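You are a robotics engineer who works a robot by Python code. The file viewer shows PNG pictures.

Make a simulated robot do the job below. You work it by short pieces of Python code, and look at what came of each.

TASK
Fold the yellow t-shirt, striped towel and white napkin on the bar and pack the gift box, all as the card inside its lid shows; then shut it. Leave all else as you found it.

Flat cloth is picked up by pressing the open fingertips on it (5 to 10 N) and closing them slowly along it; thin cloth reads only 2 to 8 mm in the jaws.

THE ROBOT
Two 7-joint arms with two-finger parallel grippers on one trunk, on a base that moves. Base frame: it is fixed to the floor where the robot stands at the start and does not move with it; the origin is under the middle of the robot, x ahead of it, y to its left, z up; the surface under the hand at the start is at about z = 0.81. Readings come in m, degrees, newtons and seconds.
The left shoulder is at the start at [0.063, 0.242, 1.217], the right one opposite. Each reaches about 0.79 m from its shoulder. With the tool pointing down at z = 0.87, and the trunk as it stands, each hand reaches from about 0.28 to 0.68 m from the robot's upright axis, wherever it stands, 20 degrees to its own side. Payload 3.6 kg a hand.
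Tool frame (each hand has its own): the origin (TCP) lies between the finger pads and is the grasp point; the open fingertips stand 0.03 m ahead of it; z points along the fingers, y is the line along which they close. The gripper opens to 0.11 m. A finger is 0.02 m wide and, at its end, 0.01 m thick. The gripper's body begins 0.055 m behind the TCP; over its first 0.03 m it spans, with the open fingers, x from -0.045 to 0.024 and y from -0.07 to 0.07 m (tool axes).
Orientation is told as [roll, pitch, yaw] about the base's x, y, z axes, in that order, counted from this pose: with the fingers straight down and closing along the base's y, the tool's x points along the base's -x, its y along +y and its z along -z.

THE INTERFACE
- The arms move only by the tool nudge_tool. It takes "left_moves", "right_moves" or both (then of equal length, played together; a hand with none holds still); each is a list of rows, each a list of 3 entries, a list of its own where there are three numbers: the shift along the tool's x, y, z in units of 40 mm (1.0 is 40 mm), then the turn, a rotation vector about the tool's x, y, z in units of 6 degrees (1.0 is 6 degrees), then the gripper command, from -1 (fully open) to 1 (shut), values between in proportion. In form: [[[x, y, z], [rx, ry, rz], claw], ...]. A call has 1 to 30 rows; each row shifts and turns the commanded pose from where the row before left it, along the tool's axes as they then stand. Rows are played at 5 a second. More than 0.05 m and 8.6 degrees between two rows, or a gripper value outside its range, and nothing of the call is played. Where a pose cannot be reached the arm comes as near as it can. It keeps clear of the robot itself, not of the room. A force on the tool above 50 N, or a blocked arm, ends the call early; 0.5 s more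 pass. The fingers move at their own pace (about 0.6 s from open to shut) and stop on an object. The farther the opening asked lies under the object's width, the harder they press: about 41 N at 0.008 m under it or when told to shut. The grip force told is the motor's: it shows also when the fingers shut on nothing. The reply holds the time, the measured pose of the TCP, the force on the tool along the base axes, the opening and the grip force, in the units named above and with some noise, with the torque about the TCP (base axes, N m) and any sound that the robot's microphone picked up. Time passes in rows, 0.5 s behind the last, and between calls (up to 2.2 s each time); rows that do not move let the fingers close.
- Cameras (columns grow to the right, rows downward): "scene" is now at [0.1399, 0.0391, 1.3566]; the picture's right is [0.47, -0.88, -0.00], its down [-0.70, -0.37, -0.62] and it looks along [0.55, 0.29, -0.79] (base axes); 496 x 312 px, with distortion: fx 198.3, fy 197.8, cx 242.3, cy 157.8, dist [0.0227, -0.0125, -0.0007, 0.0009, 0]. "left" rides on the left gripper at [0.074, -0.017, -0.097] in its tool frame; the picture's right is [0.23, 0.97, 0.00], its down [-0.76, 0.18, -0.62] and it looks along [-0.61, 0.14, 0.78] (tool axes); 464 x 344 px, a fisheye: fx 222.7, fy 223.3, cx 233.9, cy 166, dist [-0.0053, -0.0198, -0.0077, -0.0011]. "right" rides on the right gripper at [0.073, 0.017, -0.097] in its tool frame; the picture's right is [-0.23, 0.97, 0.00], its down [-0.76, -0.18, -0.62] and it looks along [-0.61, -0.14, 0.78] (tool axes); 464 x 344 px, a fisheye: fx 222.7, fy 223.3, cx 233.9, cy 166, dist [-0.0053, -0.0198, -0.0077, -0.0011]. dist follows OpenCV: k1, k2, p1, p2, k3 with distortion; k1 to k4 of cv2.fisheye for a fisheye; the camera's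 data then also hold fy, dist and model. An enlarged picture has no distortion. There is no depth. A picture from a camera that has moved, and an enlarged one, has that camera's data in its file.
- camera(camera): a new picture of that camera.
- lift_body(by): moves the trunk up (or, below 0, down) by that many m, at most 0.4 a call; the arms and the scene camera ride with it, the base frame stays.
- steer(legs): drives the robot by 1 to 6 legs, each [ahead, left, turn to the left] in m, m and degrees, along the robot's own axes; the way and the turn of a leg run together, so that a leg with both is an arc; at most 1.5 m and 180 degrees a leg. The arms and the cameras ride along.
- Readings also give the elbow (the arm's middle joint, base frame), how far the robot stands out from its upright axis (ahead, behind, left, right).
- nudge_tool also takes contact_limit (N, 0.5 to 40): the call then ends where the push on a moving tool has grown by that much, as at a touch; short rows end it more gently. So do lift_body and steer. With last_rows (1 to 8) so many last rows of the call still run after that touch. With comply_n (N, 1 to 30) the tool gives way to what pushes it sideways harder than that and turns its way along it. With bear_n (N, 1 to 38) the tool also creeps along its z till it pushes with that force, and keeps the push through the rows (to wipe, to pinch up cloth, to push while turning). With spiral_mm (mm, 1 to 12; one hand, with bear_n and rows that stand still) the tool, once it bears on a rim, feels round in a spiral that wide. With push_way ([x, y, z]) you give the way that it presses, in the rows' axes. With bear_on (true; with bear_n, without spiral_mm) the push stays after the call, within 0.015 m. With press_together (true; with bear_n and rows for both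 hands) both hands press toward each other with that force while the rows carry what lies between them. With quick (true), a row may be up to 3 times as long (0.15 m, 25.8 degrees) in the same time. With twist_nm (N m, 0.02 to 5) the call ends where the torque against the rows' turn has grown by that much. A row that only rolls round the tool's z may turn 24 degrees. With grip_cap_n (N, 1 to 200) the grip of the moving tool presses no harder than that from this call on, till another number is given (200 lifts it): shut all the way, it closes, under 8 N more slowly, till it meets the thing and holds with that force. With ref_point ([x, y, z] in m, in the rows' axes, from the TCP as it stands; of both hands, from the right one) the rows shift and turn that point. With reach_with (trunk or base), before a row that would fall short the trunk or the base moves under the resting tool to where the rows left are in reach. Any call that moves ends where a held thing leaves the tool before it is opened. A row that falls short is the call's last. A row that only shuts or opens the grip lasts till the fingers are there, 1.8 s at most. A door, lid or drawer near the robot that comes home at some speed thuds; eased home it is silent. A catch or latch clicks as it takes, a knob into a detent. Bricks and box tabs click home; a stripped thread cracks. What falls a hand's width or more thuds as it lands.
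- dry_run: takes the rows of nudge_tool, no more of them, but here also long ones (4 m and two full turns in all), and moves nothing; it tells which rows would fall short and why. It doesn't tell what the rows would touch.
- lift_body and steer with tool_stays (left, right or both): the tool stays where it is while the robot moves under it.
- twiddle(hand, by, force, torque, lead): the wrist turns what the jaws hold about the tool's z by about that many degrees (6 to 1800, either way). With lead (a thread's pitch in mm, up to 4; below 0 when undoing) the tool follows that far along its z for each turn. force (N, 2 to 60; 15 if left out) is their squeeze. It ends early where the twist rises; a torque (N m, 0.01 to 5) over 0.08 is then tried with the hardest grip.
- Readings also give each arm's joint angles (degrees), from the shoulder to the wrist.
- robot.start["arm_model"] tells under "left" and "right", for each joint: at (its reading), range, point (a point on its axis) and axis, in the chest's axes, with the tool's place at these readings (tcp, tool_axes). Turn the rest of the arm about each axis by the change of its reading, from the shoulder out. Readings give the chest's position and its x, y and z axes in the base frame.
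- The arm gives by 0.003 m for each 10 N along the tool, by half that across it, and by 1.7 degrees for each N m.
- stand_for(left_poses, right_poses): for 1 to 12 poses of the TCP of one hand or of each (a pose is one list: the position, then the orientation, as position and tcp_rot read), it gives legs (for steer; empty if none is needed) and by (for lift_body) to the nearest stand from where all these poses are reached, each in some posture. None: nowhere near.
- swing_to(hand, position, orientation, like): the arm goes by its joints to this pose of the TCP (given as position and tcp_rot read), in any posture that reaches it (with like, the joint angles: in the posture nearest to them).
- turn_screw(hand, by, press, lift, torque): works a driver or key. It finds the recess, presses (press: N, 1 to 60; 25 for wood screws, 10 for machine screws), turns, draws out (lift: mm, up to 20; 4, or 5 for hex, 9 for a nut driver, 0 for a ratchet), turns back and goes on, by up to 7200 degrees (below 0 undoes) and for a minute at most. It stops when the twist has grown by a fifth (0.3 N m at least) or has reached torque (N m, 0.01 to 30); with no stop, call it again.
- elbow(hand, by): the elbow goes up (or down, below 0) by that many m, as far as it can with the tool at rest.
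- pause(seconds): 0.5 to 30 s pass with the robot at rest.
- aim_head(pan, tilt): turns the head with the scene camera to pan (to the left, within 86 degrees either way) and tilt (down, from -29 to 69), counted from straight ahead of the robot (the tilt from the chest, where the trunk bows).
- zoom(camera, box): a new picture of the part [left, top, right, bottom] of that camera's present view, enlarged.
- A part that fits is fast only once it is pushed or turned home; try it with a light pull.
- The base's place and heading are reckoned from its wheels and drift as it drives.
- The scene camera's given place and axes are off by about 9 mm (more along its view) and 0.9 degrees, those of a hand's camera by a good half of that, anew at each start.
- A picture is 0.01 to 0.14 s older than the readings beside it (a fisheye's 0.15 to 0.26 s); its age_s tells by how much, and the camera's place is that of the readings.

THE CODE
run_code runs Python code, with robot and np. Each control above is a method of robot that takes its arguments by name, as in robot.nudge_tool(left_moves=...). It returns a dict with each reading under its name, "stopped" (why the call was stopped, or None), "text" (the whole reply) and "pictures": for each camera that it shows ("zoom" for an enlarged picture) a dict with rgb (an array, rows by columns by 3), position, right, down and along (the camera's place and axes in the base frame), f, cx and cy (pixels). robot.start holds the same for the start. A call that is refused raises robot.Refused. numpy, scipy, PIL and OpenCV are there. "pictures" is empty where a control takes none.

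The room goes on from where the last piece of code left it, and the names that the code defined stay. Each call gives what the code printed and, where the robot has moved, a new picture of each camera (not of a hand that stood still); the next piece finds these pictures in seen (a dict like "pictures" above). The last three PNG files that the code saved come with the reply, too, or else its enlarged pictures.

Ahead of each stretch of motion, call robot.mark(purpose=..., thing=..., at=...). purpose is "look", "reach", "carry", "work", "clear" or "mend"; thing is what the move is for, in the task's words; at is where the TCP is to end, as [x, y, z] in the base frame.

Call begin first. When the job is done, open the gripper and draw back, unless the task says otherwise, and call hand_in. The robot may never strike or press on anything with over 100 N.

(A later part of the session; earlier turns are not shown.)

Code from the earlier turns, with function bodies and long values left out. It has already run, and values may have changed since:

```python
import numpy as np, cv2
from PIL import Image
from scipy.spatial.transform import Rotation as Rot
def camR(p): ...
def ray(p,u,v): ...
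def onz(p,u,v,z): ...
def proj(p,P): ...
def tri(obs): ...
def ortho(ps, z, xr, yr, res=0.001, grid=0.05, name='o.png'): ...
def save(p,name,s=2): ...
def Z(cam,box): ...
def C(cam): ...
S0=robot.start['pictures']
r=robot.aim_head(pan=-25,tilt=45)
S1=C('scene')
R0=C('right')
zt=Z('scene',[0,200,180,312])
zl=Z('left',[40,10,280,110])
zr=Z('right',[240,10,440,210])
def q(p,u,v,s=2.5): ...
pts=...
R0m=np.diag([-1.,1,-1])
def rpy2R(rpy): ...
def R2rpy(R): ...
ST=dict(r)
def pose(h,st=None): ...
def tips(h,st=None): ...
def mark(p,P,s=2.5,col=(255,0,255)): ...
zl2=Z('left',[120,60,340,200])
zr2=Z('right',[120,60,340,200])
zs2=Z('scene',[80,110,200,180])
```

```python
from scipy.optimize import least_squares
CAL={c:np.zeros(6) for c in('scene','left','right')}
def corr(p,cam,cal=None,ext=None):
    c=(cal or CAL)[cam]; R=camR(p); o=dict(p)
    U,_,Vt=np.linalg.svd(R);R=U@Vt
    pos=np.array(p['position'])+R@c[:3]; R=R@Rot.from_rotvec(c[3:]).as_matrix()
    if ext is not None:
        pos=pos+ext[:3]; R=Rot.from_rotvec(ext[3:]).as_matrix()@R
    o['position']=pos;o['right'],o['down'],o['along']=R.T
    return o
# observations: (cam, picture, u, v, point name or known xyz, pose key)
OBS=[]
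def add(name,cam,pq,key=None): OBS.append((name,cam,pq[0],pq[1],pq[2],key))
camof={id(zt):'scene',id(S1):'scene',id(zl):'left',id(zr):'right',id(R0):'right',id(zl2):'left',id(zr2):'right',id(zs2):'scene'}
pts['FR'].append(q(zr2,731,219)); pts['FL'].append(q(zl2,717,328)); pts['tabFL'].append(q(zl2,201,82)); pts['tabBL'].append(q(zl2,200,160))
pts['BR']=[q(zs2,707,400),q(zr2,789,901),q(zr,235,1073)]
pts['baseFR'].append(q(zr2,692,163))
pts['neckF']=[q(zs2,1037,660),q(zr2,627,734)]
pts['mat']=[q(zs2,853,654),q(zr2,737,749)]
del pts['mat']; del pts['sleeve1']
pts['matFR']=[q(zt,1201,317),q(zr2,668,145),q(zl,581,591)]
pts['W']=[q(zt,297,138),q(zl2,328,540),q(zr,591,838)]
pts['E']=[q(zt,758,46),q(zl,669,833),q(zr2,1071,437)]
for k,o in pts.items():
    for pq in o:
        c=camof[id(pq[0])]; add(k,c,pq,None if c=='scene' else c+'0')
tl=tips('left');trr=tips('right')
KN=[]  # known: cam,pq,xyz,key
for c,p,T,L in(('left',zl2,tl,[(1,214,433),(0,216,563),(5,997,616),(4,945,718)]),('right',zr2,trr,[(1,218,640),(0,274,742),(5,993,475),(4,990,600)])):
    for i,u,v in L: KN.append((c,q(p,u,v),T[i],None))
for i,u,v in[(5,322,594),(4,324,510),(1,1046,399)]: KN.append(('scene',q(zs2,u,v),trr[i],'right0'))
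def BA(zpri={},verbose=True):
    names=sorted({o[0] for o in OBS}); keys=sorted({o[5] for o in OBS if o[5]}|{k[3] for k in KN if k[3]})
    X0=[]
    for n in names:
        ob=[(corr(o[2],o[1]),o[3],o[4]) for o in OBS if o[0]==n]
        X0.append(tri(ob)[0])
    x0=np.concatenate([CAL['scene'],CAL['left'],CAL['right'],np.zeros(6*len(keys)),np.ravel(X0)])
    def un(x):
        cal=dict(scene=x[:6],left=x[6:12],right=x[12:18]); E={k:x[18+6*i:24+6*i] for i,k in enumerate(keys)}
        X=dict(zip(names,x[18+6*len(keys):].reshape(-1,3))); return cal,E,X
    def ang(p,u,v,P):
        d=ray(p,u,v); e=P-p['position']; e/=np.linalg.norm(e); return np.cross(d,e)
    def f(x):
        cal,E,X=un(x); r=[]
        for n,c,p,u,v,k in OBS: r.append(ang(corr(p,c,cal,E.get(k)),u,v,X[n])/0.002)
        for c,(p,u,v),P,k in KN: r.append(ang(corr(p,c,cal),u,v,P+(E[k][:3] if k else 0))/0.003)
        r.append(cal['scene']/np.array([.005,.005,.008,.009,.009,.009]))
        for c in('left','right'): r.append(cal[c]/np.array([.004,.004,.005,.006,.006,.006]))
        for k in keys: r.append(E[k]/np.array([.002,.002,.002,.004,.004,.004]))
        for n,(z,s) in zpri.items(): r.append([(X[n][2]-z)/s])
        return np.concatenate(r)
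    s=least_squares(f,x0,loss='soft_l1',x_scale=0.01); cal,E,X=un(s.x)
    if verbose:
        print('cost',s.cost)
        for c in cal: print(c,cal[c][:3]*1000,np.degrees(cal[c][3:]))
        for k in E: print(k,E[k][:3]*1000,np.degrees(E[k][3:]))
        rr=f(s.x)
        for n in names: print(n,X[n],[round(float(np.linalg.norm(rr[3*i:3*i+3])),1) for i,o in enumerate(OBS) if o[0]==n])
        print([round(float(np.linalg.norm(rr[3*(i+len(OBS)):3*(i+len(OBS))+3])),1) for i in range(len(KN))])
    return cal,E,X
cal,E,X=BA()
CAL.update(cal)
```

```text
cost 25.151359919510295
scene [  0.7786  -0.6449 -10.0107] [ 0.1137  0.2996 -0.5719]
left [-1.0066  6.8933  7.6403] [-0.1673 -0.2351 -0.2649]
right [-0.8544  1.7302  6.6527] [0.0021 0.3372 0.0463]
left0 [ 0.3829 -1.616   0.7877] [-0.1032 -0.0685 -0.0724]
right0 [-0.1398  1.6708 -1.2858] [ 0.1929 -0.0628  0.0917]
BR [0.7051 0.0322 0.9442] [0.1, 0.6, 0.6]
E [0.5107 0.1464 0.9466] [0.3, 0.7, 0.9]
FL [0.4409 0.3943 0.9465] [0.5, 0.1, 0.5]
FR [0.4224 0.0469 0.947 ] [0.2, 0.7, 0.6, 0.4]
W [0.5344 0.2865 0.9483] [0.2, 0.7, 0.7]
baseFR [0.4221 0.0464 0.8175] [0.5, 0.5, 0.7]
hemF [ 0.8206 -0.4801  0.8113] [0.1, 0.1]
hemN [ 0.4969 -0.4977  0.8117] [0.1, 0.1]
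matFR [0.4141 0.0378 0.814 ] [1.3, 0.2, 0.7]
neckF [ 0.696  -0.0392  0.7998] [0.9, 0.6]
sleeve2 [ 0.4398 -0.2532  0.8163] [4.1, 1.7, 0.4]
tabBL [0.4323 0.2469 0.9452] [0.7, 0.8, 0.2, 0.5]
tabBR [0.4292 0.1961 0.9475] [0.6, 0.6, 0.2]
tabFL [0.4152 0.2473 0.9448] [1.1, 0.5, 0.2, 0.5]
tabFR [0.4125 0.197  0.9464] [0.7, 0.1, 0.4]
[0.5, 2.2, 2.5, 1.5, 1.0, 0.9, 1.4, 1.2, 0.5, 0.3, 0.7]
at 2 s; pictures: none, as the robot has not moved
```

```python
from scipy.spatial.transform import Slerp
from scipy.interpolate import PchipInterpolator
def upd(r):
    global ST
    ST=dict(r); return r
def claw(w): return float(np.clip(1-2*w/0.11,-1,1))
W={'left':0.11,'right':0.11}   # commanded opening
def mkrows(p0,R0,poses):
    rows=[];p,R=np.array(p0,float),R0
    for pp,RR,w in poses:
        d=R.T@(np.array(pp)-p); rv=Rot.from_matrix(R.T@RR).as_rotvec(degrees=True)
        rows.append([[float(a) for a in d/0.04],[float(a) for a in rv/6],claw(w)]); p,R=np.array(pp),RR
    return rows
def seg(a,b,n):
    sl=Slerp([0,1],Rot.from_matrix([a[1],b[1]]))
    return [(np.array(a[0])+(np.array(b[0])-np.array(a[0]))*t,sl(t).as_matrix(),a[2]+(b[2]-a[2])*t) for t in np.arange(1,n+1)/n]
def nsteps(a,b,step=0.04,ang=8):
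    return max(1,int(np.ceil(max(np.linalg.norm(np.array(b[0])-np.array(a[0]))/step,np.degrees(Rot.from_matrix(a[1].T@b[1]).magnitude())/ang)-1e-6)))
def cur(h):
    p,R=pose(h); return (p,R,W[h])
def path(h,wps,step=0.04,ang=8,start=None):
    a=start or cur(h); out=[]
    for b in wps:
        out+=seg(a,b,nsteps(a,b,step,ang)); a=b
    return out
def smooth(h,wps,step=0.04,ang=8,start=None,n=None):
    # flowing curve through the waypoints
    pts_=[start or cur(h)]+list(wps)
    L=[0]
    for a,b in zip(pts_[:-1],pts_[1:]):
        L.append(L[-1]+max(np.linalg.norm(np.array(b[0])-np.array(a[0]))/step,np.degrees(Rot.from_matrix(a[1].T@b[1]).magnitude())/ang,1e-3))
    L=np.array(L); n=n or max(1,int(np.ceil(L[-1]*1.05)))
    P=PchipInterpolator(L,np.array([a[0] for a in pts_])); sl=Slerp(L,Rot.from_matrix([a[1] for a in pts_]))
    ts=np.minimum(np.arange(1,n+1)/n*L[-1],L[-1])
    return [(P(t),sl(t).as_matrix(),float(np.interp(t,L,[a[2] for a in pts_]))) for t in ts]
def brief(r,hands=('left','right')):
    print('t',r['t'],'stopped:',r['stopped'])
    for h in hands: print(' ',h,r[h+'_position'],r[h+'_tcp_rot'],'F',r[h+'_contact_force'],'w',r[h+'_width'],'g',r[h+'_grip_force'],'J',r[h+'_joint angles'],'el',r[h+'_elbow'])
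    known=('t:','left_','right_','trunk','robot x','stands','chest','head')
    for l in r['text'].split('\n'):
        if not l.startswith(known): print('  >',l)
def go(left=None,right=None,dry=False,quiet=False,**kw):
    P={'left':left,'right':right}; P={h:list(v) for h,v in P.items() if v}
    n=max(len(v) for v in P.values())
    for h in P: P[h]+= [P[h][-1]]*(n-len(P[h]))
    rows={h:mkrows(*pose(h),P[h]) for h in P}
    if dry:
        r=robot.dry_run(**{h+'_moves':rows[h] for h in rows}); print(r['text']); return r
    k=int(np.ceil(n/30)); m=int(np.ceil(n/k))
    for i in range(0,n,m):
        r=upd(robot.nudge_tool(**{h+'_moves':rows[h][i:i+m] for h in rows},**kw))
        for h in P: W[h]=P[h][min(i+m,n)-1][2]
        if r['stopped']: break
    if not quiet: brief(r,list(P))
    return r
a_box=np.radians(-3.05); ub=np.array([np.cos(a_box),np.sin(a_box),0]); vb=np.array([-np.sin(a_box),np.cos(a_box),0]); ez=np.array([0,0,1.])
Hg=np.array([0.7143,0.2055,0.940])
def lidpose(th,p,d,w,sgn,off=0.0):
    # lower finger's inner face touches the underside; d = depth of the tab's edge in the jaws
    t=np.radians(th);pp=np.radians(p); er=-np.cos(t)*ub+np.sin(t)*ez
    z=np.cos(pp)*ub-np.sin(pp)*ez; up=np.sin(pp)*ub+np.cos(pp)*ez
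    T=Hg+0.300*er; de=pp-t
    low=T+z*d+up*(min(0,d*np.tan(de))+off)   # lower fingertip, inner face
    y=sgn*up; R=np.array([np.cross(y,z),y,z]).T
    return (low+up*w/2-z*0.03,R,w)
for sgn in(1,-1):
    ps=[lidpose(0,15,0.01,0.04,sgn),lidpose(30,25,0.025,0.04,sgn),lidpose(60,35,0.03,0.04,sgn),lidpose(90,52,0.03,0.04,sgn),lidpose(105,62,0.03,0.04,sgn)]
    print([(p[0],R2rpy(p[1]).round(0)) for p in ps])
    print(robot.stand_for(left_poses=[list(map(float,p[0]))+list(map(float,R2rpy(p[1]))) for p in ps])['text'])
    go(left=ps,dry=True)
```

```text
[(array([0.4006, 0.2222, 0.9645]), array([ 75.,   0., -93.])), (array([0.4579, 0.2192, 1.1083]), array([ 65.,   0., -93.])), (array([0.568 , 0.2133, 1.2047]), array([ 55.,   0., -93.])), (array([0.7116, 0.2056, 1.2379]), array([ 38.,   0., -93.])), (array([0.7848, 0.2017, 1.226 ]), array([ 28.,   0., -93.]))]
legs: [[0.225, -0.225, 0.0]]
by: 0.1
left hand would fall short: row 1, 2, 5 (row 1: joint 4 at its end (1 is at the shoulder); short by 0.121 m and 57.0 degrees; no clear posture reaches the last pose from here; it does with the base 0.2 m ahead and 0.0 to the left; with reach_with the robot looks for a place from which the rows are in reach)
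[(array([0.4006, 0.2222, 0.9645]), array([-75.,   0.,  87.])), (array([0.4579, 0.2192, 1.1083]), array([-65.,   0.,  87.])), (array([0.568 , 0.2133, 1.2047]), array([-55.,   0.,  87.])), (array([0.7116, 0.2056, 1.2379]), array([-38.,   0.,  87.])), (array([0.7848, 0.2017, 1.226 ]), array([-28.,   0.,  87.]))]
legs: [[0.225, -0.225, 0.0]]
by: 0.1
left hand would fall short: row 1, 2, 3, 5 (row 1: joint 4 at its end (1 is at the shoulder); short by 0.092 m and 42.0 degrees; no clear posture reaches the last pose from here; it does with the base 0.2 m ahead and 0.0 to the left; with reach_with the robot looks for a place from which the rows are in reach)
at 2 s; pictures: scene
```

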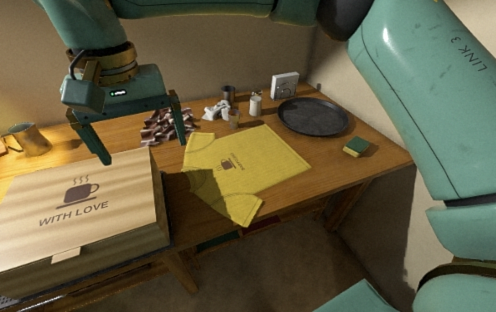

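```python
AM=robot.start['arm_model']
def chest(st=None):
    st=st or ST
    return np.array(st['chest position']),np.array(st['chest axes']).T
def fk(h,qd,ch=None,full=False):
    m=AM[h]; R=np.eye(3); t=np.zeros(3); ax=[];pt=[]
    for i in range(7):
        a=np.array(m['axis'][i]);a/=np.linalg.norm(a); p=np.array(m['point'][i])
        ax.append(R@a);pt.append(R@p+t)
        Ri=Rot.from_rotvec(a*np.radians(qd[i]-m['at'][i])).as_matrix()
        t=t+R@(p-Ri@p); R=R@Ri
    cp,cR=ch or chest()
    P=cp+cR@(R@np.array(m['tcp'])+t); RR=cR@R@np.array(m['tool_axes']).T
    if full: return P,RR,np.array(ax)@cR.T,np.array(pt)@cR.T+cp
    return P,RR
for h in('left','right'):
    P,RR,ax,pt=fk(h,ST[h+'_joint angles'],full=True); print(P,pose(h)[0],R2rpy(RR)); print(pt)
for P in ([0.95,-0.29,0.84],[0.9,0,0.84],[1.05,0,0.84],[0.82,-0.48,0.84]):
    print(P,robot.stand_for(right_poses=[P+[0,0,0]])['text'].replace('\n',' '))
    print(P,robot.stand_for(right_poses=[P+[0,-30,0]])['text'].replace('\n',' '))
print(rpy2R([0,-30,0]))
```

```text
[0.4369 0.3654 1.1569] [0.4378 0.3657 1.1562] [-0.4005  0.005  -0.0893]
[[0.0628 0.1736 1.2167]
 [0.0628 0.2416 1.2168]
 [0.0921 0.3254 1.2464]
 [0.1869 0.5103 1.3197]
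 [0.2773 0.4798 1.3352]
 [0.4368 0.3667 1.3469]
 [0.4369 0.3664 1.2919]]
[0.4353 0.0026 1.1723] [0.436  0.0029 1.172 ] [-0.0001  0.3001 -0.1965]
[[ 0.0629 -0.1738  1.2168]
 [ 0.0629 -0.2418  1.2168]
 [ 0.145  -0.2593  1.2582]
 [ 0.3428 -0.2713  1.3544]
 [ 0.3901 -0.1877  1.3657]
 [ 0.4363  0.0026  1.3623]
 [ 0.436   0.0025  1.3073]]
[0.95, -0.29, 0.84] legs: [[0.3, -0.15, 0.0], [0.0, 0.0, 60.0]] by: 0.0
[0.95, -0.29, 0.84] legs: [[0.225, -0.075, 0.0], [0.0, 0.0, 15.0]] by: -0.1
[0.9, 0, 0.84] legs: [[0.225, 0.0, 0.0], [0.0, 0.0, 60.0]] by: 0.0
[0.9, 0, 0.84] legs: [[0.15, 0.075, 0.0], [0.0, 0.0, 15.0]] by: -0.2
[1.05, 0, 0.84] legs: [[0.3, -0.15, 0.0], [0.0, 0.0, 90.0]] by: -0.1
[1.05, 0, 0.84] legs: [[0.225, -0.075, 0.0], [0.0, 0.0, 60.0]] by: -0.1
[0.82, -0.48, 0.84] legs: [[0.225, -0.15, 0.0], [0.0, 0.0, 15.0]] by: -0.1
[0.82, -0.48, 0.84] legs: [[0.15, -0.075, 0.0]] by: -0.2
[[-0.866  0.     0.5  ]
 [ 0.     1.     0.   ]
 [-0.5    0.    -0.866]]
at 2 s; pictures: scene
```

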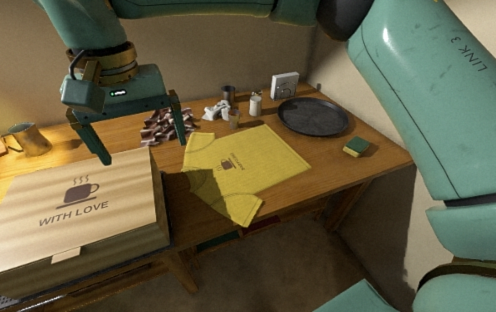

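```python
def ZC(cam,box): return corr(Z(cam,box),cam)
def CC(cam): return corr(C(cam),cam)
a=ZC('right',[120,0,350,60]); b=ZC('right',[0,0,200,150]); c=ZC('left',[150,0,400,80])
print(a['f'],a['cx'],a['cy'])
_=ortho([corr(S1,'scene'),corr(S0['scene'],'scene'),b,c,a],0.0,(-0.5,1.2),(-1.3,1.2),res=0.0025,grid=0.1)
save(a,'a.png',2);save(b,'r.png',2)
```

```text
304.3 228.8 477.8
at 2 s; pictures: o.png, a.png, r.png
```

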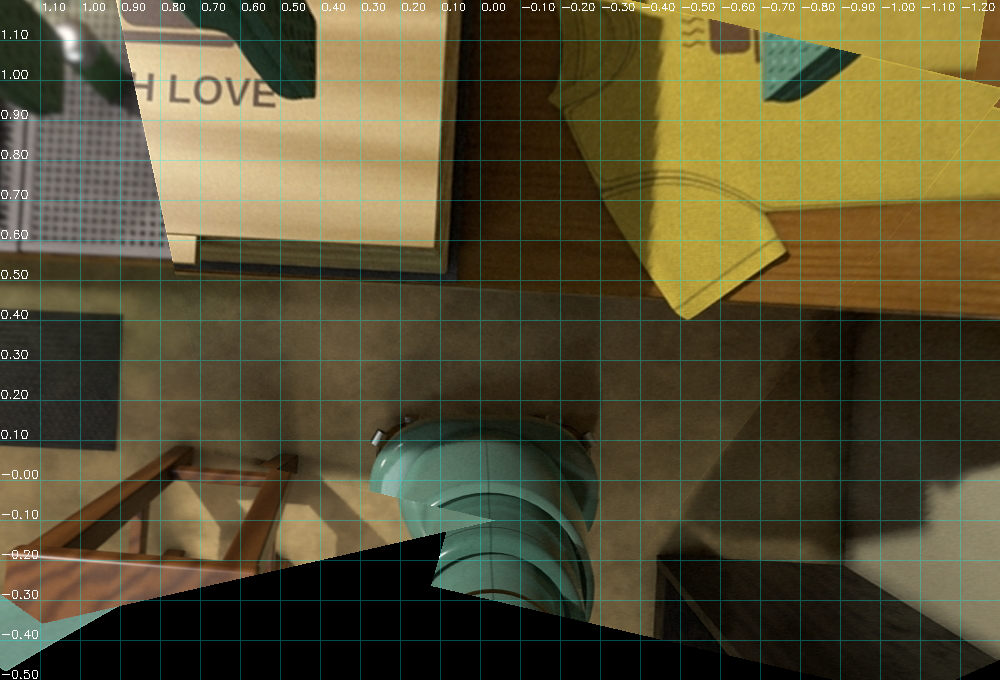

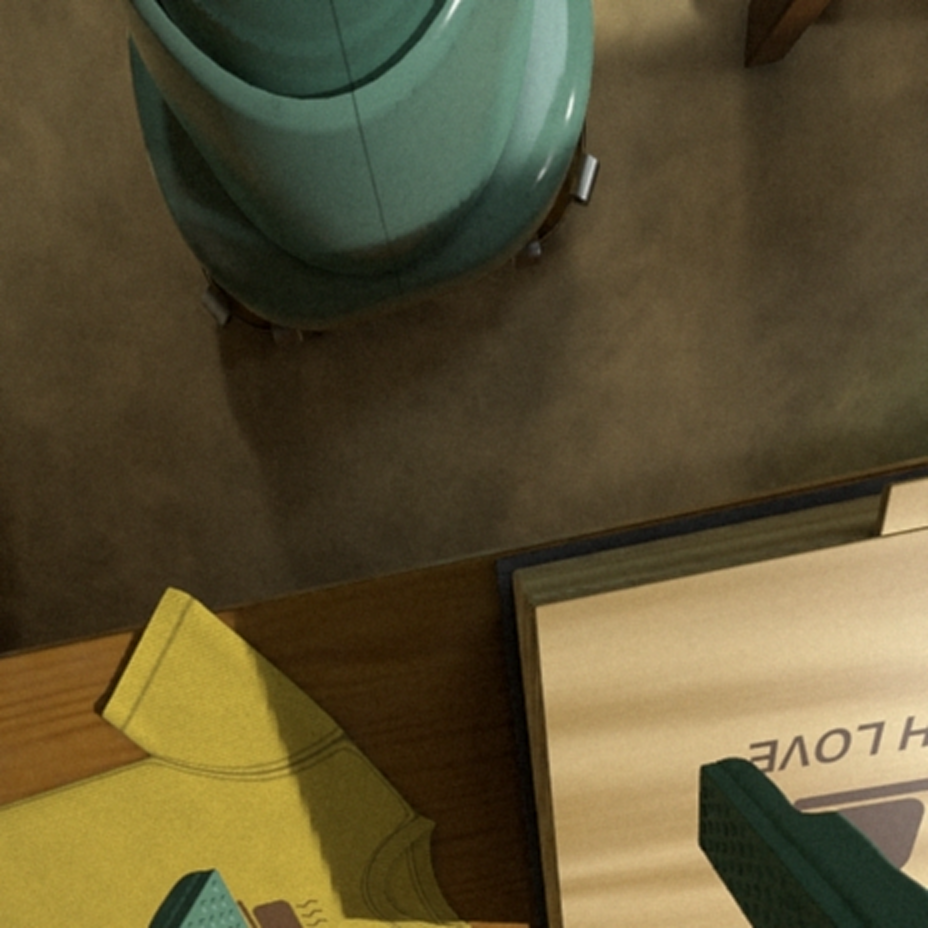

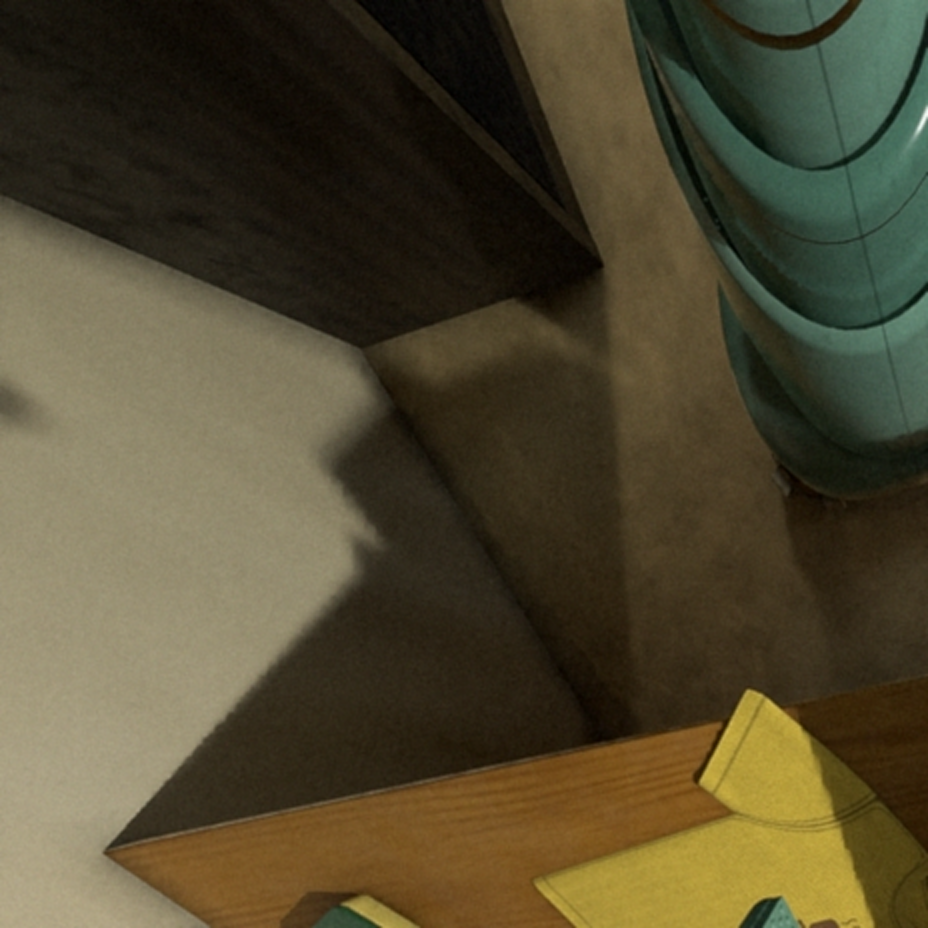

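```python
def dry(h,poses,shift=(0,0,0),show=True):
    ps=[(np.array(p)-np.array(shift),R,w) for p,R,w in poses]
    t=robot.dry_run(**{h+'_moves':mkrows(*pose(h),ps)})['text']
    if show: print(t)
    return t
def lidpath(sgn,p0=20):
    return [lidpose(0,p0,-0.03,0.04,sgn),lidpose(0,p0,0.01,0.04,sgn),lidpose(15,p0,0.02,0.04,sgn),lidpose(30,25,0.025,0.04,sgn),lidpose(60,35,0.03,0.04,sgn),lidpose(90,50,0.03,0.04,sgn),lidpose(105,60,0.03,0.04,sgn)]
for sh in [(0.1,0,0.1),(0.12,-0.1,0.1),(0.15,-0.15,0.05),(0.15,-0.1,0.15),(0.15,0,0.15),(0.2,-0.2,0.1),(0.2,-0.2,0.0)]:
    for sgn in(1,-1):
        print(sh,sgn,dry('left',lidpath(sgn),sh,False)[:170])
```

```text
(0.1, 0, 0.1) 1 left hand would fall short: row 1, 2, 3, 4, 5 (row 1: joint 4 at its end (1 is at the shoulder); short by 0.239 m and 73.0 degrees; another posture of the arm reaches the
(0.1, 0, 0.1) -1 left hand would fall short: row 1, 2, 3, 4, 5 (row 1: joint 4 at its end (1 is at the shoulder); short by 0.21 m and 62.0 degrees; another posture of the arm reaches the 
(0.12, -0.1, 0.1) 1 left hand would fall short: row 1, 2, 3, 4, 5 (row 1: joint 4 at its end (1 is at the shoulder); short by 0.229 m and 73.0 degrees; another posture of the arm reaches the
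(0.12, -0.1, 0.1) -1 left hand would fall short: row 1, 2, 3, 4, 5 (row 1: joint 4 at its end (1 is at the shoulder); short by 0.179 m and 54.0 degrees; another posture of the arm reaches the
(0.15, -0.15, 0.05) 1 left hand would fall short: row 1, 2, 3, 4, 5 (row 1: joint 4 at its end (1 is at the shoulder); short by 0.216 m and 74.0 degrees; another posture of the arm reaches the
(0.15, -0.15, 0.05) -1 left hand would fall short: row 1, 2, 3, 4, 5 (row 1: joint 4 at its end (1 is at the shoulder); short by 0.163 m and 53.0 degrees; another posture of the arm reaches the
(0.15, -0.1, 0.15) 1 left hand would fall short: row 1, 2, 3, 4, 5 (row 1: joint 4 at its end (1 is at the shoulder); short by 0.276 m and 76.0 degrees; another posture of the arm reaches the
(0.15, -0.1, 0.15) -1 left hand would fall short: row 1, 2, 3, 4, 5, 6 (row 1: joint 4 at its end (1 is at the shoulder); short by 0.217 m and 57.0 degrees; another posture of the arm reaches 
(0.15, 0, 0.15) 1 left hand would fall short: row 1, 2, 3, 4, 5 (row 1: joint 4 at its end (1 is at the shoulder); short by 0.297 m and 77.0 degrees; another posture of the arm reaches the
(0.15, 0, 0.15) -1 left hand would fall short: row 1, 2, 3, 4, 5, 6 (row 1: joint 4 at its end (1 is at the shoulder); short by 0.265 m and 66.0 degrees; another posture of the arm reaches 
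(0.2, -0.2, 0.1) 1 left hand would fall short: row 1, 2, 3, 4, 5 (row 1: joint 4 at its end (1 is at the shoulder); short by 0.274 m and 76.0 degrees; another posture of the arm reaches the
(0.2, -0.2, 0.1) -1 left hand would fall short: row 4, 5, 6, 7 (row 4: joint 4 at its end (1 is at the shoulder); short by 0.022 m and 2.0 degrees; another posture of the arm reaches the las
(0.2, -0.2, 0.0) 1 left hand would fall short: row 1, 2, 3, 4, 5 (row 1: joint 4 at its end (1 is at the shoulder); short by 0.228 m and 75.0 degrees; another posture of the arm reaches the
(0.2, -0.2, 0.0) -1 left hand would fall short: row 1, 2, 3, 4, 5, 6 (row 1: joint 4 at its end (1 is at the shoulder); short by 0.162 m and 51.0 degrees; another posture of the arm reaches
at 2 s; pictures: scene
```

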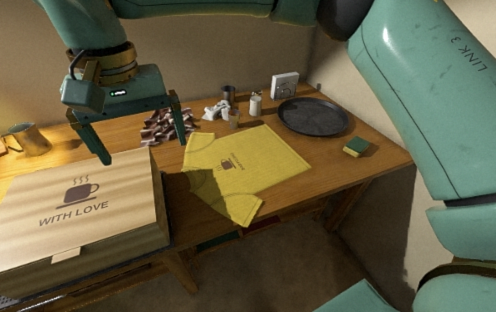

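```python
def rotm(a,t):
    K=np.array([[0,-a[2],a[1]],[a[2],0,-a[0]],[-a[1],a[0],0]]); return np.eye(3)+np.sin(t)*K+(1-np.cos(t))*K@K
AX={h:np.array(AM[h]['axis'])/np.linalg.norm(AM[h]['axis'],axis=1)[:,None] for h in('left','right')}
PT={h:np.array(AM[h]['point']) for h in('left','right')}
RG={h:np.array(AM[h]['range']) for h in('left','right')}
def _o(M):
    U,_,V=np.linalg.svd(M);return U@V
TA={h:_o(np.array(AM[h]['tool_axes']).T) for h in('left','right')}
def fk(h,qd,ch=None,full=False):
    m=AM[h]; R=np.eye(3); t=np.zeros(3); ax=[];pt=[]
    for i in range(7):
        a=AX[h][i]; p=PT[h][i]
        ax.append(R@a);pt.append(R@p+t)
        Ri=rotm(a,np.radians(qd[i]-m['at'][i])); t=t+R@(p-Ri@p); R=R@Ri
    cp,cR=ch or chest()
    P=cp+cR@(R@np.array(m['tcp'])+t); RR=cR@R@TA[h]
    if full: return P,RR,np.array(ax)@cR.T,np.array(pt)@cR.T+cp
    return P,RR
def ik(h,P,R,q0,ch=None,it=60):
    ch=ch or chest(); qq=np.array(q0,float); lo,hi=RG[h].T
    for _ in range(it):
        p,r,ax,pt=fk(h,qq,ch,True)
        e=np.concatenate([P-p,0.2*cv2.Rodrigues(R@r.T)[0].ravel()])
        if np.linalg.norm(e)<3e-4: break
        J=np.vstack([np.cross(ax,p-pt).T,0.2*ax.T])
        n=np.linalg.norm(e)
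        if n>0.05: e=e*0.05/n
        w=np.ones(7)
        for _2 in range(2):
            Jw=J*w; dq=np.degrees(w*(Jw.T@np.linalg.solve(Jw@Jw.T+1e-4*np.eye(6),e)))
            bad=((qq+dq<lo)|(qq+dq>hi))
            if not bad.any(): break
            w[bad]=0.01
        qq=np.clip(qq+dq,lo,hi)
    p,r=fk(h,qq,ch)
    return qq,np.linalg.norm(P-p),np.degrees(np.linalg.norm(cv2.Rodrigues(R@r.T)[0]))
def track(h,poses,q0=None,ch=None,show=True):
    qq=np.array(q0 if q0 is not None else ST[h+'_joint angles']); out=[]
    for p,R,w in poses:
        qq,e,a=ik(h,np.array(p),R,qq,ch); out.append((qq,e,a))
        if show: print(np.round(p,3),qq.round(0),round(e,3),round(a,1),fk(h,qq,ch,True)[3][3].round(2))
    return out
def allik(h,P,R,ch=None,n=40,seed=0):
    rng=np.random.default_rng(seed); S=[]
    for i in range(n):
        lo,hi=RG[h].T; qq,e,a=ik(h,np.array(P),R,lo+(hi-lo)*rng.uniform(0.1,0.9,7),ch,100)
        if e<0.002 and a<1: S.append(qq)
    return S
def chs(dx,dy,dz):
    cp,cR=chest(); return (cp+np.array([dx,dy,dz]),cR)
for sgn in(1,-1):
    ps=lidpath(sgn); ch=chs(0.1,0,0.1)
    S=allik('left',ps[0][0],ps[0][1],ch)
    for s in sorted(S,key=lambda s:(np.sign(s[5]),s[1])): print(sgn,s.round(0),fk('left',s,ch,True)[3][3].round(2))
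```

```text
1 [ -50.  -22.   10.  135.   78.  -30. -165.] [-0.07  0.13  1.14]
1 [ -51.  -18.    8.  135.   75.  -25. -162.] [-0.07  0.15  1.13]
1 [ -51.  -17.    7.  135.   74.  -24. -162.] [-0.08  0.15  1.13]
1 [-52.   5.  -4. 135. -26.  -8. -60.] [-0.09  0.27  1.13]
1 [-52.   7.  -5. 135. -37. -10. -48.] [-0.09  0.27  1.13]
1 [  49.   53. -134.  135.  -14. -127.   70.] [0.29 0.48 1.15]
1 [  47.   54. -131.  135.  -17. -124.   67.] [0.28 0.48 1.15]
1 [  44.   56. -127.  135.  -20. -121.   64.] [0.27 0.49 1.15]
1 [-20.  56. -55. 135. -50. -75.  29.] [0.09 0.49 1.14]
1 [  40.   57. -123.  135.  -23. -117.   60.] [0.25 0.49 1.15]
1 [  37.   58. -120.  135.  -25. -115.   58.] [0.25 0.49 1.15]
1 [148. 130. 140. 135. -55. -64.  21.] [0.05 0.47 1.13]
1 [146. 132. 142. 135. -56. -61.  19.] [0.04 0.46 1.13]
1 [ -50.  -23.   10.  135. -116.   31.   -1.] [-0.06  0.12  1.14]
1 [ -50.  -23.   10.  135. -116.   31.   -1.] [-0.06  0.12  1.14]
1 [ -50.  -23.   10.  135. -116.   30.   -1.] [-0.06  0.12  1.14]
1 [ -50.  -23.   10.  135. -116.   30.   -0.] [-0.07  0.13  1.14]
1 [ -51.  -19.    8.  135. -117.   26.    3.] [-0.07  0.14  1.13]
1 [ -51.  -17.    7.  135. -118.   23.    7.] [-0.08  0.15  1.13]
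1 [ -52.  -12.    4.  135. -121.   18.   15.] [-0.08  0.18  1.13]
1 [ -52.   -4.    0.  135. -143.    9.   45.] [-0.09  0.22  1.13]
1 [ -52.   -3.   -0.  135. -149.    9.   52.] [-0.09  0.23  1.13]
1 [-51.   8.  -6. 135. 131.  11. 135.] [-0.09  0.28  1.13]
1 [  34.   59. -116.  135.   80.  113.  162.] [0.24 0.49 1.15]
1 [160. 124. 125. 135.  88.  75. 166.] [0.09 0.49 1.14]
-1 [-51. -21.  10. 135.  78. -29.  16.] [-0.07  0.13  1.14]
-1 [-51. -21.   9. 135.  78. -28.  16.] [-0.07  0.13  1.14]
-1 [-51. -19.   8. 135.  76. -26.  17.] [-0.07  0.14  1.13]
-1 [-50.  15. -10. 135. -59. -18. 162.] [-0.08  0.32  1.13]
-1 [-50.  19. -12. 135. -62. -22. 169.] [-0.07  0.34  1.13]
-1 [-50.  20. -12. 135. -62. -23. 170.] [-0.07  0.34  1.13]
-1 [-49.  21. -13. 135. -63. -25. 172.] [-0.07  0.35  1.13]
-1 [-49.  21. -13. 135. -63. -25. 172.] [-0.07  0.35  1.13]
-1 [ -37.   45.  -33.  135.  -58.  -56. -164.] [0.02 0.45 1.13]
-1 [  59.   45. -146.  135.    2. -143.  -93.] [0.33 0.45 1.16]
-1 [  42.   56. -126.  135.  -21. -120. -118.] [0.26 0.49 1.15]
-1 [  41.   57. -124.  135.  -22. -119. -118.] [0.26 0.49 1.15]
-1 [  41.   57. -124.  135.  -22. -118. -119.] [0.26 0.49 1.15]
-1 [ -10.   59.  -67.  135.  -46.  -83. -146.] [0.12 0.5  1.14]
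-1 [ 151.  128.  136.  135.  -54.  -67. -157.] [0.06 0.48 1.14]
-1 [ -51.  -16.    7.  135. -118.   23. -172.] [-0.08  0.16  1.13]
-1 [ -51.  -16.    7.  135. -118.   22. -172.] [-0.08  0.16  1.13]
-1 [ -51.  -16.    6.  135. -118.   22. -171.] [-0.08  0.16  1.13]
-1 [ -51.  -16.    6.  135. -118.   22. -171.] [-0.08  0.16  1.13]
-1 [ -52.   -2.   -1.  135. -154.    8. -123.] [-0.09  0.23  1.13]
-1 [ -52.   -2.   -1.  135. -156.    8. -120.] [-0.09  0.23  1.13]
-1 [-50.  15. -10. 135. 112.  18. -27.] [-0.08  0.32  1.13]
-1 [-46.  30. -19. 135.  98.  36. -16.] [-0.04  0.39  1.13]
-1 [  54.   50. -139.  135.   73.  133.  -22.] [0.3  0.47 1.15]
-1 [  3.  61. -81. 135.  84.  92. -15.] [0.16 0.5  1.14]
-1 [148. 130. 140. 135.  90.  63. -13.] [0.04 0.47 1.13]
-1 [145. 133. 144. 135.  91.  59. -14.] [0.03 0.46 1.13]
at 2 s; pictures: none, as the robot has not moved
```

```python
a=ZC('left',[0,0,200,150]); save(a,'a.png',2.5)
b=ZC('left',[60,0,200,40]); save(b,'l.png',2.5)
for sgn in(1,-1):
  for st in [(0.18,-0.25,0),(0.2,-0.27,0.0)]:
    ps=lidpath(sgn); ch=chs(*st)
    p0,R0_=pose('left'); s0=(p0+np.array(st),R0_,0.11)
    print(sgn,st)
    mid=(np.array([0.42,0.22,1.10]),Slerp([0,1],Rot.from_matrix([R0_,ps[0][1]]))(0.55).as_matrix(),0.06)
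    P=smooth('left',[mid,ps[0]],start=s0,ang=15,step=0.08)+ps[1:]
    track('left',P,ch=ch)
```

```text
1 (0.18, -0.25, 0)
[0.56  0.151 1.152] [ 151.   79. -124.  121.  141. -124.   72.] 0.0 0.0 [0.3  0.29 1.27]
[0.508 0.181 1.141] [ 157.   98. -122.  135.  140. -139.   69.] 0.0 0.0 [0.25 0.3  1.19]
[0.464 0.205 1.126] [ 162.  117. -117.  144.  144. -156.   60.] 0.004 1.1 [0.2  0.28 1.1 ]
[0.43  0.218 1.108] [ 168.  135. -109.  144.  146. -163.   35.] 0.021 5.5 [0.19 0.23 1.02]
[0.406 0.221 1.086] [ 170.  147.  -99.  144.  147. -162.   10.] 0.027 8.8 [0.18 0.19 0.98]
[0.385 0.223 1.054] [ 169.  147.  -96.  144.  151. -161.   -2.] 0.056 14.3 [0.17 0.19 0.98]
[0.37  0.224 1.014] [ 168.  147.  -96.  143.  154. -161.  -14.] 0.092 22.9 [0.17 0.19 0.98]
[0.362 0.224 0.969] [ 165.  147. -100.  116.  146. -141.  -69.] 0.123 29.0 [0.16 0.19 0.99]
[0.403 0.222 0.966] [ 101.  147. -130.  133.  144.  -11. -172.] 0.016 5.5 [-0.    0.18  1.18]
[0.422 0.221 1.04 ] [  92.  147. -116.  139.  154.   -9. -172.] 0.01 2.2 [-0.    0.18  1.22]
[0.458 0.219 1.108] [  74.  144.  -92.  144.  160.   -4. -162.] 0.0 0.0 [0.02 0.2  1.31]
[0.568 0.213 1.205] [  34.  144.  -43.  131.  161.   -8. -122.] 0.0 0.0 [0.15 0.19 1.44]
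[0.71  0.206 1.237] [ -2. 144.  -9.  97. 162. -35. -93.] 0.0 0.0 [0.31 0.18 1.46]
[0.783 0.202 1.225] [-25. 143.  11.  70. 162. -59. -82.] 0.0 0.0 [0.4  0.17 1.42]
1 (0.2, -0.27, 0.0)
[0.573 0.137 1.152] [ 152.   81. -125.  122.  142. -126.   72.] 0.0 0.0 [0.32 0.28 1.27]
[0.515 0.174 1.141] [ 158.  102. -120.  135.  145. -146.   71.] 0.0 0.0 [0.26 0.28 1.18]
[0.467 0.202 1.126] [ 161.  122. -111.  144.  150. -164.   61.] 0.002 0.6 [0.21 0.25 1.08]
[0.431 0.218 1.108] [ 165.  139. -102.  144.  147. -164.   29.] 0.015 3.9 [0.19 0.2  1.01]
[0.406 0.221 1.086] [ 168.  147.  -94.  144.  149. -163.    8.] 0.025 6.8 [0.19 0.17 0.98]
[0.384 0.223 1.054] [ 167.  147.  -91.  144.  154. -163.   -3.] 0.06 13.8 [0.18 0.17 0.99]
[0.368 0.224 1.014] [ 167.  147.  -90.  131.  160. -163.  -25.] 0.096 21.9 [0.18 0.17 0.99]
[0.362 0.224 0.969] [ 166.  147.  -94.  103.  158. -152.  -72.] 0.121 27.3 [0.18 0.17 0.99]
[0.403 0.222 0.966] [  99.  147. -127.  128.  150.  -19. -172.] 0.022 7.8 [0.01 0.16 1.19]
[0.422 0.221 1.04 ] [  91.  147. -113.  134.  160.  -17. -172.] 0.02 4.5 [0.02 0.16 1.23]
[0.458 0.219 1.108] [  77.  147.  -94.  140.  164.  -12. -163.] 0.005 0.4 [0.03 0.17 1.3 ]
[0.568 0.213 1.205] [  40.  143.  -48.  130.  164.  -13. -127.] 0.0 0.0 [0.15 0.18 1.43]
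[0.71  0.206 1.237] [  2. 143. -14.  98. 164. -36. -98.] 0.0 0.0 [0.31 0.17 1.46]
[0.783 0.202 1.225] [-21. 142.   6.  73. 164. -58. -86.] 0.0 0.0 [0.4  0.16 1.42]
-1 (0.18, -0.25, 0)
[0.56  0.151 1.152] [ 152.   84. -125.  116.  146. -118.   83.] 0.0 0.0 [0.29 0.3  1.26]
[0.508 0.181 1.141] [ 157.  104. -119.  125.  148. -130.   94.] 0.0 0.0 [0.23 0.3  1.16]
[0.464 0.205 1.126] [ 157.  121. -109.  130.  150. -136.   98.] 0.0 0.0 [0.18 0.27 1.09]
[0.43  0.218 1.108] [ 157.  136. -102.  133.  150. -137.   98.] 0.0 0.0 [0.15 0.23 1.04]
[0.406 0.221 1.086] [106. 146. -91. 135. 134. -70.  53.] 0.0 0.0 [0.   0.19 1.18]
[0.385 0.223 1.054] [  74.  147. -101.  135.  164.  -31.   -0.] 0.011 1.6 [0.01 0.19 1.31]
[0.37  0.224 1.014] [  84.  147. -116.  133.  164.  -24.   -5.] 0.021 4.5 [-0.    0.18  1.26]
[0.362 0.224 0.969] [  93.  147. -128.  130.  164.  -18.   -8.] 0.03 9.3 [-0.01  0.18  1.21]
[0.403 0.222 0.966] [  98.  147. -133.  131.  164.  -13.  -45.] 0.02 32.3 [-0.01  0.18  1.19]
[0.422 0.221 1.04 ] [  92.  147. -116.  139.  164.  -10.   -2.] 0.009 1.8 [-0.    0.18  1.23]
[0.458 0.219 1.108] [ 74. 144. -92. 144. 162.  -4.  17.] 0.0 0.0 [0.02 0.2  1.31]
[0.568 0.213 1.205] [ 34. 144. -43. 131. 163.  -8.  56.] 0.0 0.0 [0.15 0.19 1.44]
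[0.71  0.206 1.237] [ -2. 145. -10.  97. 163. -35.  86.] 0.0 0.0 [0.31 0.18 1.46]
[0.783 0.202 1.225] [-25. 144.  10.  70. 164. -58.  97.] 0.0 0.0 [0.4  0.17 1.42]
-1 (0.2, -0.27, 0.0)
[0.573 0.137 1.152] [ 153.   86. -125.  117.  147. -121.   83.] 0.0 0.0 [0.3  0.28 1.25]
[0.515 0.174 1.141] [ 158.  107. -117.  124.  152. -136.   96.] 0.0 0.0 [0.24 0.28 1.15]
[0.467 0.202 1.126] [ 156.  124. -105.  128.  156. -143.   99.] 0.0 0.0 [0.19 0.25 1.08]
[0.431 0.218 1.108] [ 157.  138.  -98.  130.  156. -144.   99.] 0.0 0.0 [0.16 0.2  1.03]
[0.406 0.221 1.086] [104. 147. -90. 130. 140. -73.  47.] 0.004 1.1 [0.02 0.17 1.19]
[0.384 0.223 1.054] [  62.  147. -101.  129.  164.  -36.  -20.] 0.044 24.0 [0.06 0.17 1.35]
[0.368 0.224 1.014] [  84.  147. -114.  128.  164.  -32.   -1.] 0.031 6.7 [0.02 0.16 1.26]
[0.362 0.224 0.969] [  93.  147. -126.  126.  164.  -24.   -4.] 0.037 11.2 [0.01 0.16 1.22]
[0.403 0.222 0.966] [  98.  147. -128.  127.  164.  -19.   -8.] 0.018 5.9 [0.01 0.16 1.19]
[0.422 0.221 1.04 ] [  90.  147. -114.  135.  164.  -16.    2.] 0.02 3.9 [0.02 0.16 1.23]
[0.458 0.219 1.108] [ 77. 147. -94. 140. 164. -12.  17.] 0.005 0.4 [0.03 0.17 1.3 ]
[0.568 0.213 1.205] [ 40. 143. -48. 130. 164. -13.  53.] 0.0 0.0 [0.15 0.18 1.43]
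[0.71  0.206 1.237] [  2. 143. -14.  98. 164. -36.  82.] 0.0 0.0 [0.31 0.17 1.46]
[0.783 0.202 1.225] [-21. 142.   6.  73. 164. -58.  94.] 0.0 0.0 [0.4  0.16 1.42]
at 2 s; pictures: a.png, l.png
```

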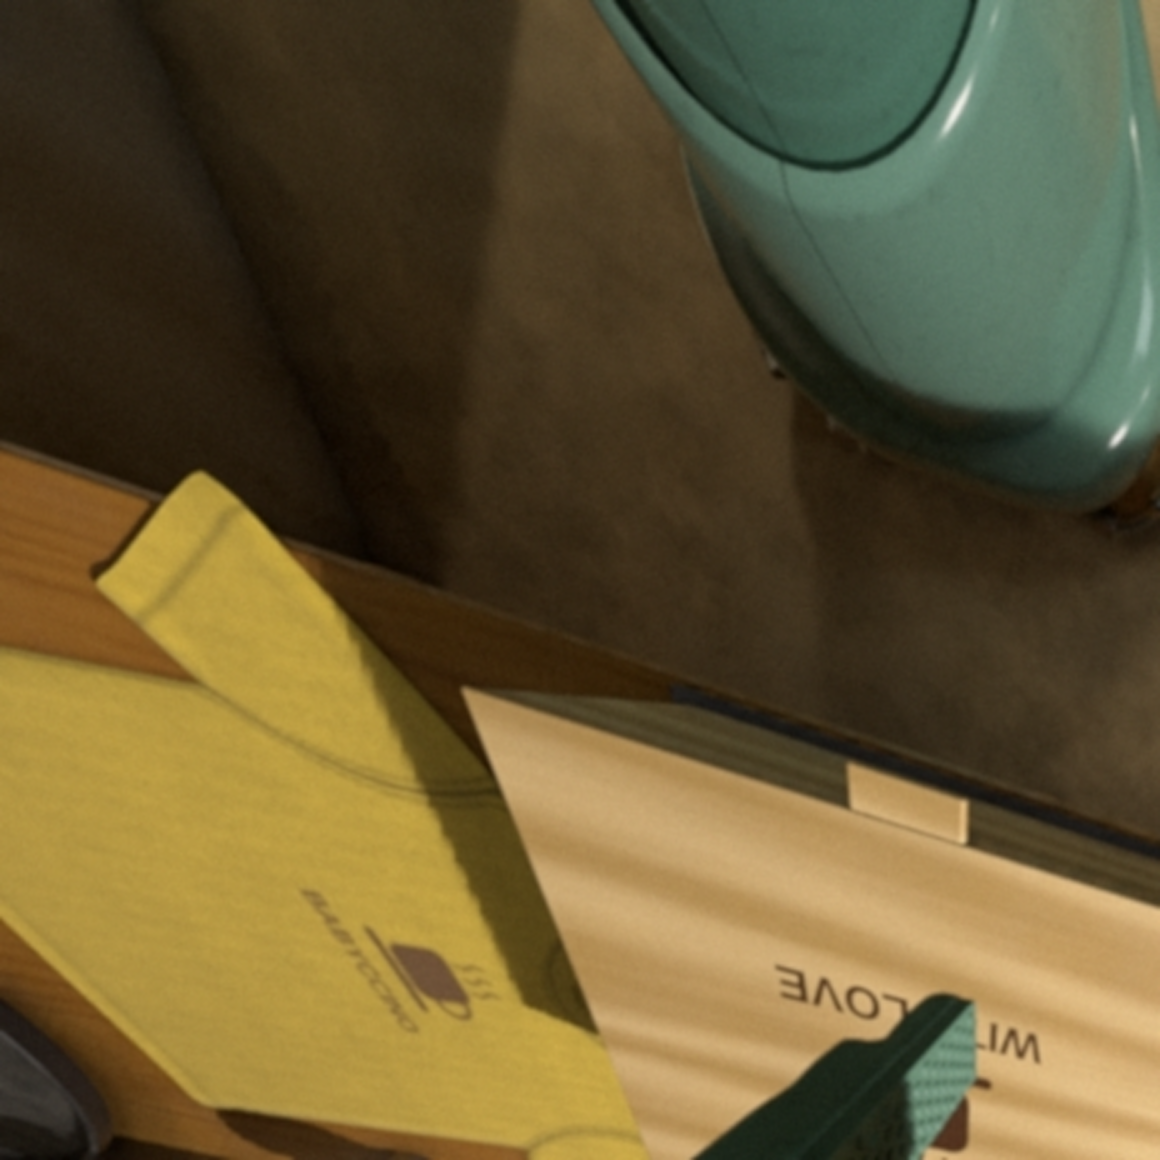

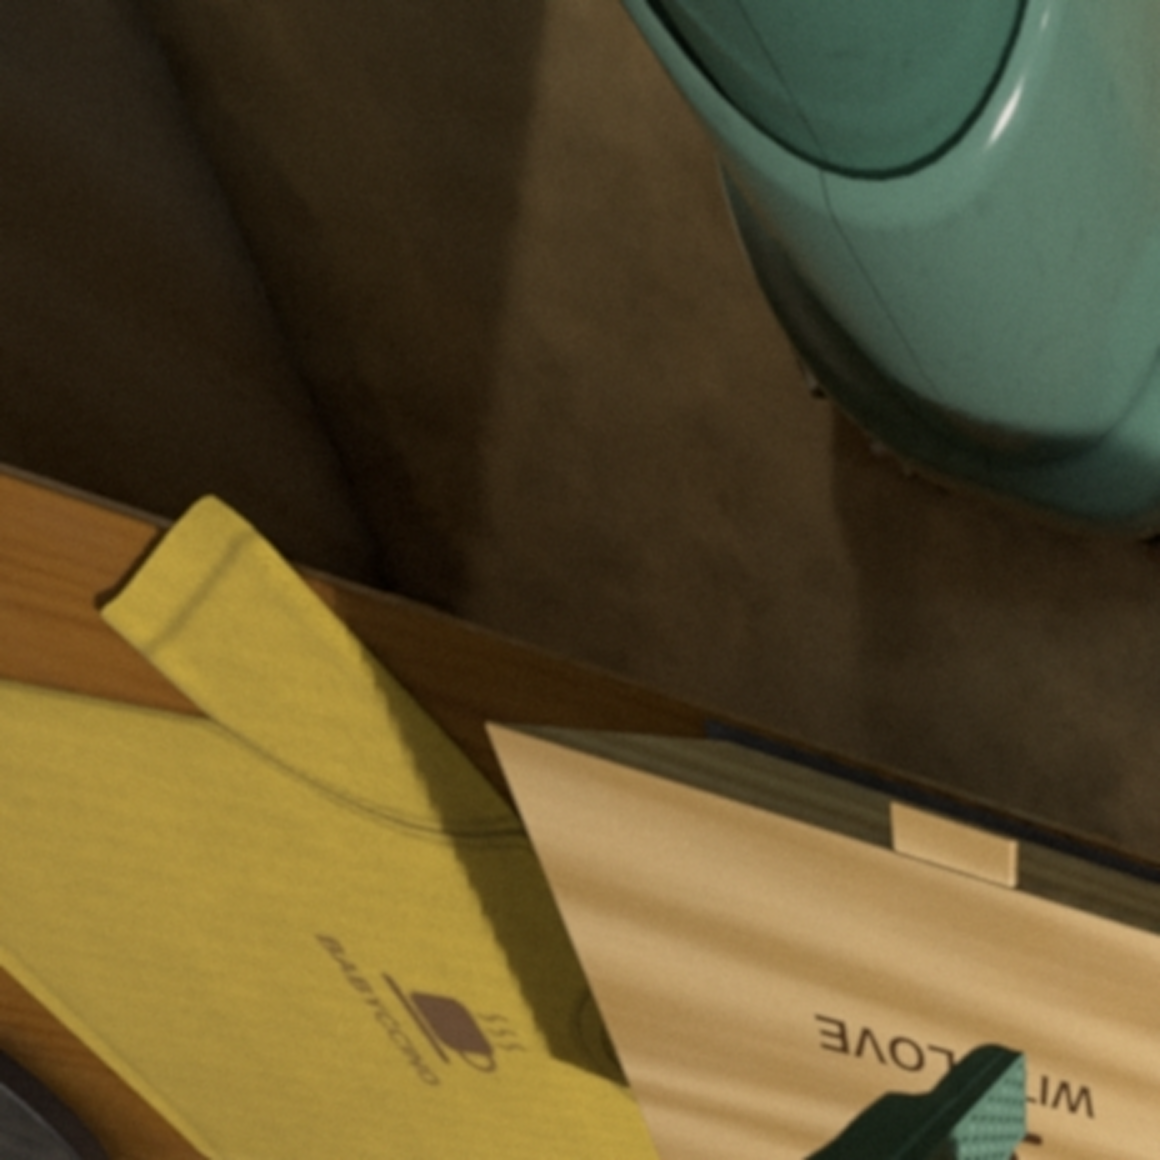

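```python
for u,v in[(700,0),(778,158),(790,205),(873,352)]:
    _,uu,vv=q(a,u,v); d=ray(a,uu,vv); o=a['position']; print(o+d*(0-o[1])/d[1])
for sh in [(0.0,0,0.0),(0.0,0,0.1),(0.05,0,0.12),(0.05,-0.05,0.15),(0.05,0,0.2)]:
  for p0 in (20,35):
    for sgn in(1,-1):
        ps=lidpath(sgn,p0)
        pre=[(np.array([0.55,0.34,1.16+sh[2]*0.5]),ps[0][1],0.04),(np.array([0.46,0.30,1.03]),ps[0][1],0.04)]
        print(sh,p0,sgn,dry('left',pre+ps,sh,False)[:150])
```

```text
[0.1213 0.     0.5992]
[0.1389 0.     0.5344]
[0.1522 0.     0.5258]
[0.1736 0.     0.4101]
(0.0, 0, 0.0) 20 1 left hand would fall short: row 3, 5, 6, 7, 9 (row 3: joint 4 at its end (1 is at the shoulder); short by 0.104 m and 0.0 degrees; no clear posture re
(0.0, 0, 0.0) 20 -1 left hand would fall short: row 3, 5, 6, 7, 9 (row 3: joint 4 at its end (1 is at the shoulder); short by 0.104 m and 0.0 degrees; no clear posture re
(0.0, 0, 0.0) 35 1 left hand would fall short: row 3, 4, 5, 6, 9 (row 3: joint 4 at its end (1 is at the shoulder); short by 0.104 m and 0.0 degrees; no clear posture re
(0.0, 0, 0.0) 35 -1 left hand would fall short: row 3, 4, 5, 6, 9 (row 3: joint 4, 7 at its end (1 is at the shoulder); short by 0.104 m and 0.0 degrees; no clear posture
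(0.0, 0, 0.1) 20 1 left hand would fall short: row 9 (row 9: the arm is stretched; short by 0.02 m and 3.0 degrees; no clear posture reaches the last pose from here; it 
(0.0, 0, 0.1) 20 -1 left hand would fall short: row 9 (row 9: the arm is stretched; short by 0.02 m and 3.0 degrees; no clear posture reaches the last pose from here; it 
(0.0, 0, 0.1) 35 1 left hand would fall short: row 9 (row 9: the arm is stretched; short by 0.02 m and 3.0 degrees; no clear posture reaches the last pose from here; it 
(0.0, 0, 0.1) 35 -1 left hand would fall short: row 9 (row 9: the arm is stretched; short by 0.02 m and 3.0 degrees; no clear posture reaches the last pose from here; it 
(0.05, 0, 0.12) 20 1 left hand would fall short: row 6, 7 (row 6: joint 4 at its end (1 is at the shoulder); short by 0.037 m and 2.0 degrees; another posture of the arm r
(0.05, 0, 0.12) 20 -1 left hand would fall short: row 6, 7 (row 6: joint 4 at its end (1 is at the shoulder); short by 0.037 m and 2.0 degrees; another posture of the arm r
(0.05, 0, 0.12) 35 1 left hand would fall short: row 6, 7 (row 6: joint 4 at its end (1 is at the shoulder); short by 0.06 m and 8.0 degrees; another posture of the arm re
(0.05, 0, 0.12) 35 -1 left hand would fall short: row 6, 7 (row 6: joint 4 at its end (1 is at the shoulder); short by 0.06 m and 8.0 degrees; another posture of the arm re
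(0.05, -0.05, 0.15) 20 1 every row is in reach
(0.05, -0.05, 0.15) 20 -1 every row is in reach
(0.05, -0.05, 0.15) 35 1 every row is in reach
(0.05, -0.05, 0.15) 35 -1 every row is in reach
(0.05, 0, 0.2) 20 1 every row is in reach
(0.05, 0, 0.2) 20 -1 every row is in reach
(0.05, 0, 0.2) 35 1 every row is in reach
(0.05, 0, 0.2) 35 -1 every row is in reach
at 2 s; pictures: scene
```

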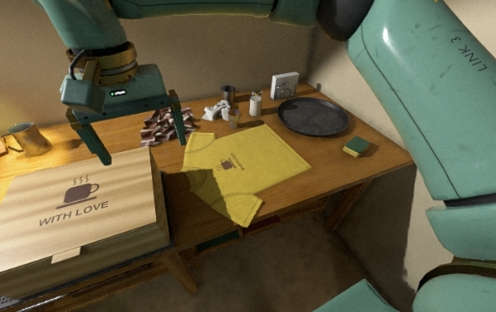

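```python
robot.mark(purpose='reach',thing='gift box lid',at=[0.40,0.222,0.965])
r=upd(robot.lift_body(by=0.15)); brief(r); print(r['chest position'],r['chest axes'])
r=upd(robot.aim_head(pan=15,tilt=45))
for sh in [(0.0,0,0.0),(0.03,-0.03,0),(0.05,-0.05,0),(0.08,-0.08,0)]:
  for p0 in (20,):
    for sgn in(1,-1):
        ps=lidpath(sgn,p0)
        pre=[(np.array([0.50,0.34,1.16]),ps[0][1],0.04),(np.array([0.40,0.26,1.05]),ps[0][1],0.04)]
        print(sh,p0,sgn,dry('left',pre+ps,sh,False)[:150])
```

```text
t 4.0 stopped: None
  left [0.4383, 0.3663, 1.3054] [-0.3, 0.1, 0.0] F [-0.2, 0.0, 0.2] w 0.1099 g 0.1 J [123.8, 61.2, -109.3, 96.6, 147.0, -120.0, 74.7] el [0.1849, 0.5019, 1.4519]
  right [0.437, 0.0028, 1.3207] [0.0, 0.6, -0.3] F [0.1, 0.0, 0.4] w 0.1099 g 0.0 J [121.3, 7.9, -103.9, 81.1, -92.1, 104.4, -144.1] el [0.3081, -0.2568, 1.516]
[0.0134, 0.0005, 1.3689] [[0.9994, 0.0, -0.0347], [0.0, 1.0, -0.0003], [0.0347, 0.0003, 0.9994]]
(0.0, 0, 0.0) 20 1 left hand would fall short: row 9 (row 9: the arm is stretched; short by 0.04 m and 5.0 degrees; no clear posture reaches the last pose from here; it 
(0.0, 0, 0.0) 20 -1 left hand would fall short: row 9 (row 9: the arm is stretched; short by 0.042 m and 6.0 degrees; no clear posture reaches the last pose from here; it
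(0.03, -0.03, 0) 20 1 left hand would fall short: row 9 (row 9: the arm is stretched; short by 0.017 m and 2.0 degrees; no clear posture reaches the last pose from here; it
(0.03, -0.03, 0) 20 -1 left hand would fall short: row 9 (row 9: the arm is stretched; short by 0.017 m and 2.0 degrees; no clear posture reaches the last pose from here; it
(0.05, -0.05, 0) 20 1 left hand would fall short: row 9 (row 9: the arm is stretched; short by 0.003 m and 0.0 degrees; the last pose is in reach with the trunk moved by -0
(0.05, -0.05, 0) 20 -1 left hand would fall short: row 9 (row 9: the arm is stretched; short by 0.003 m and 0.0 degrees; the last pose is in reach with the trunk moved by -0
(0.08, -0.08, 0) 20 1 every row is in reach
(0.08, -0.08, 0) 20 -1 every row is in reach
at 5 s; pictures: scene, right, left
```

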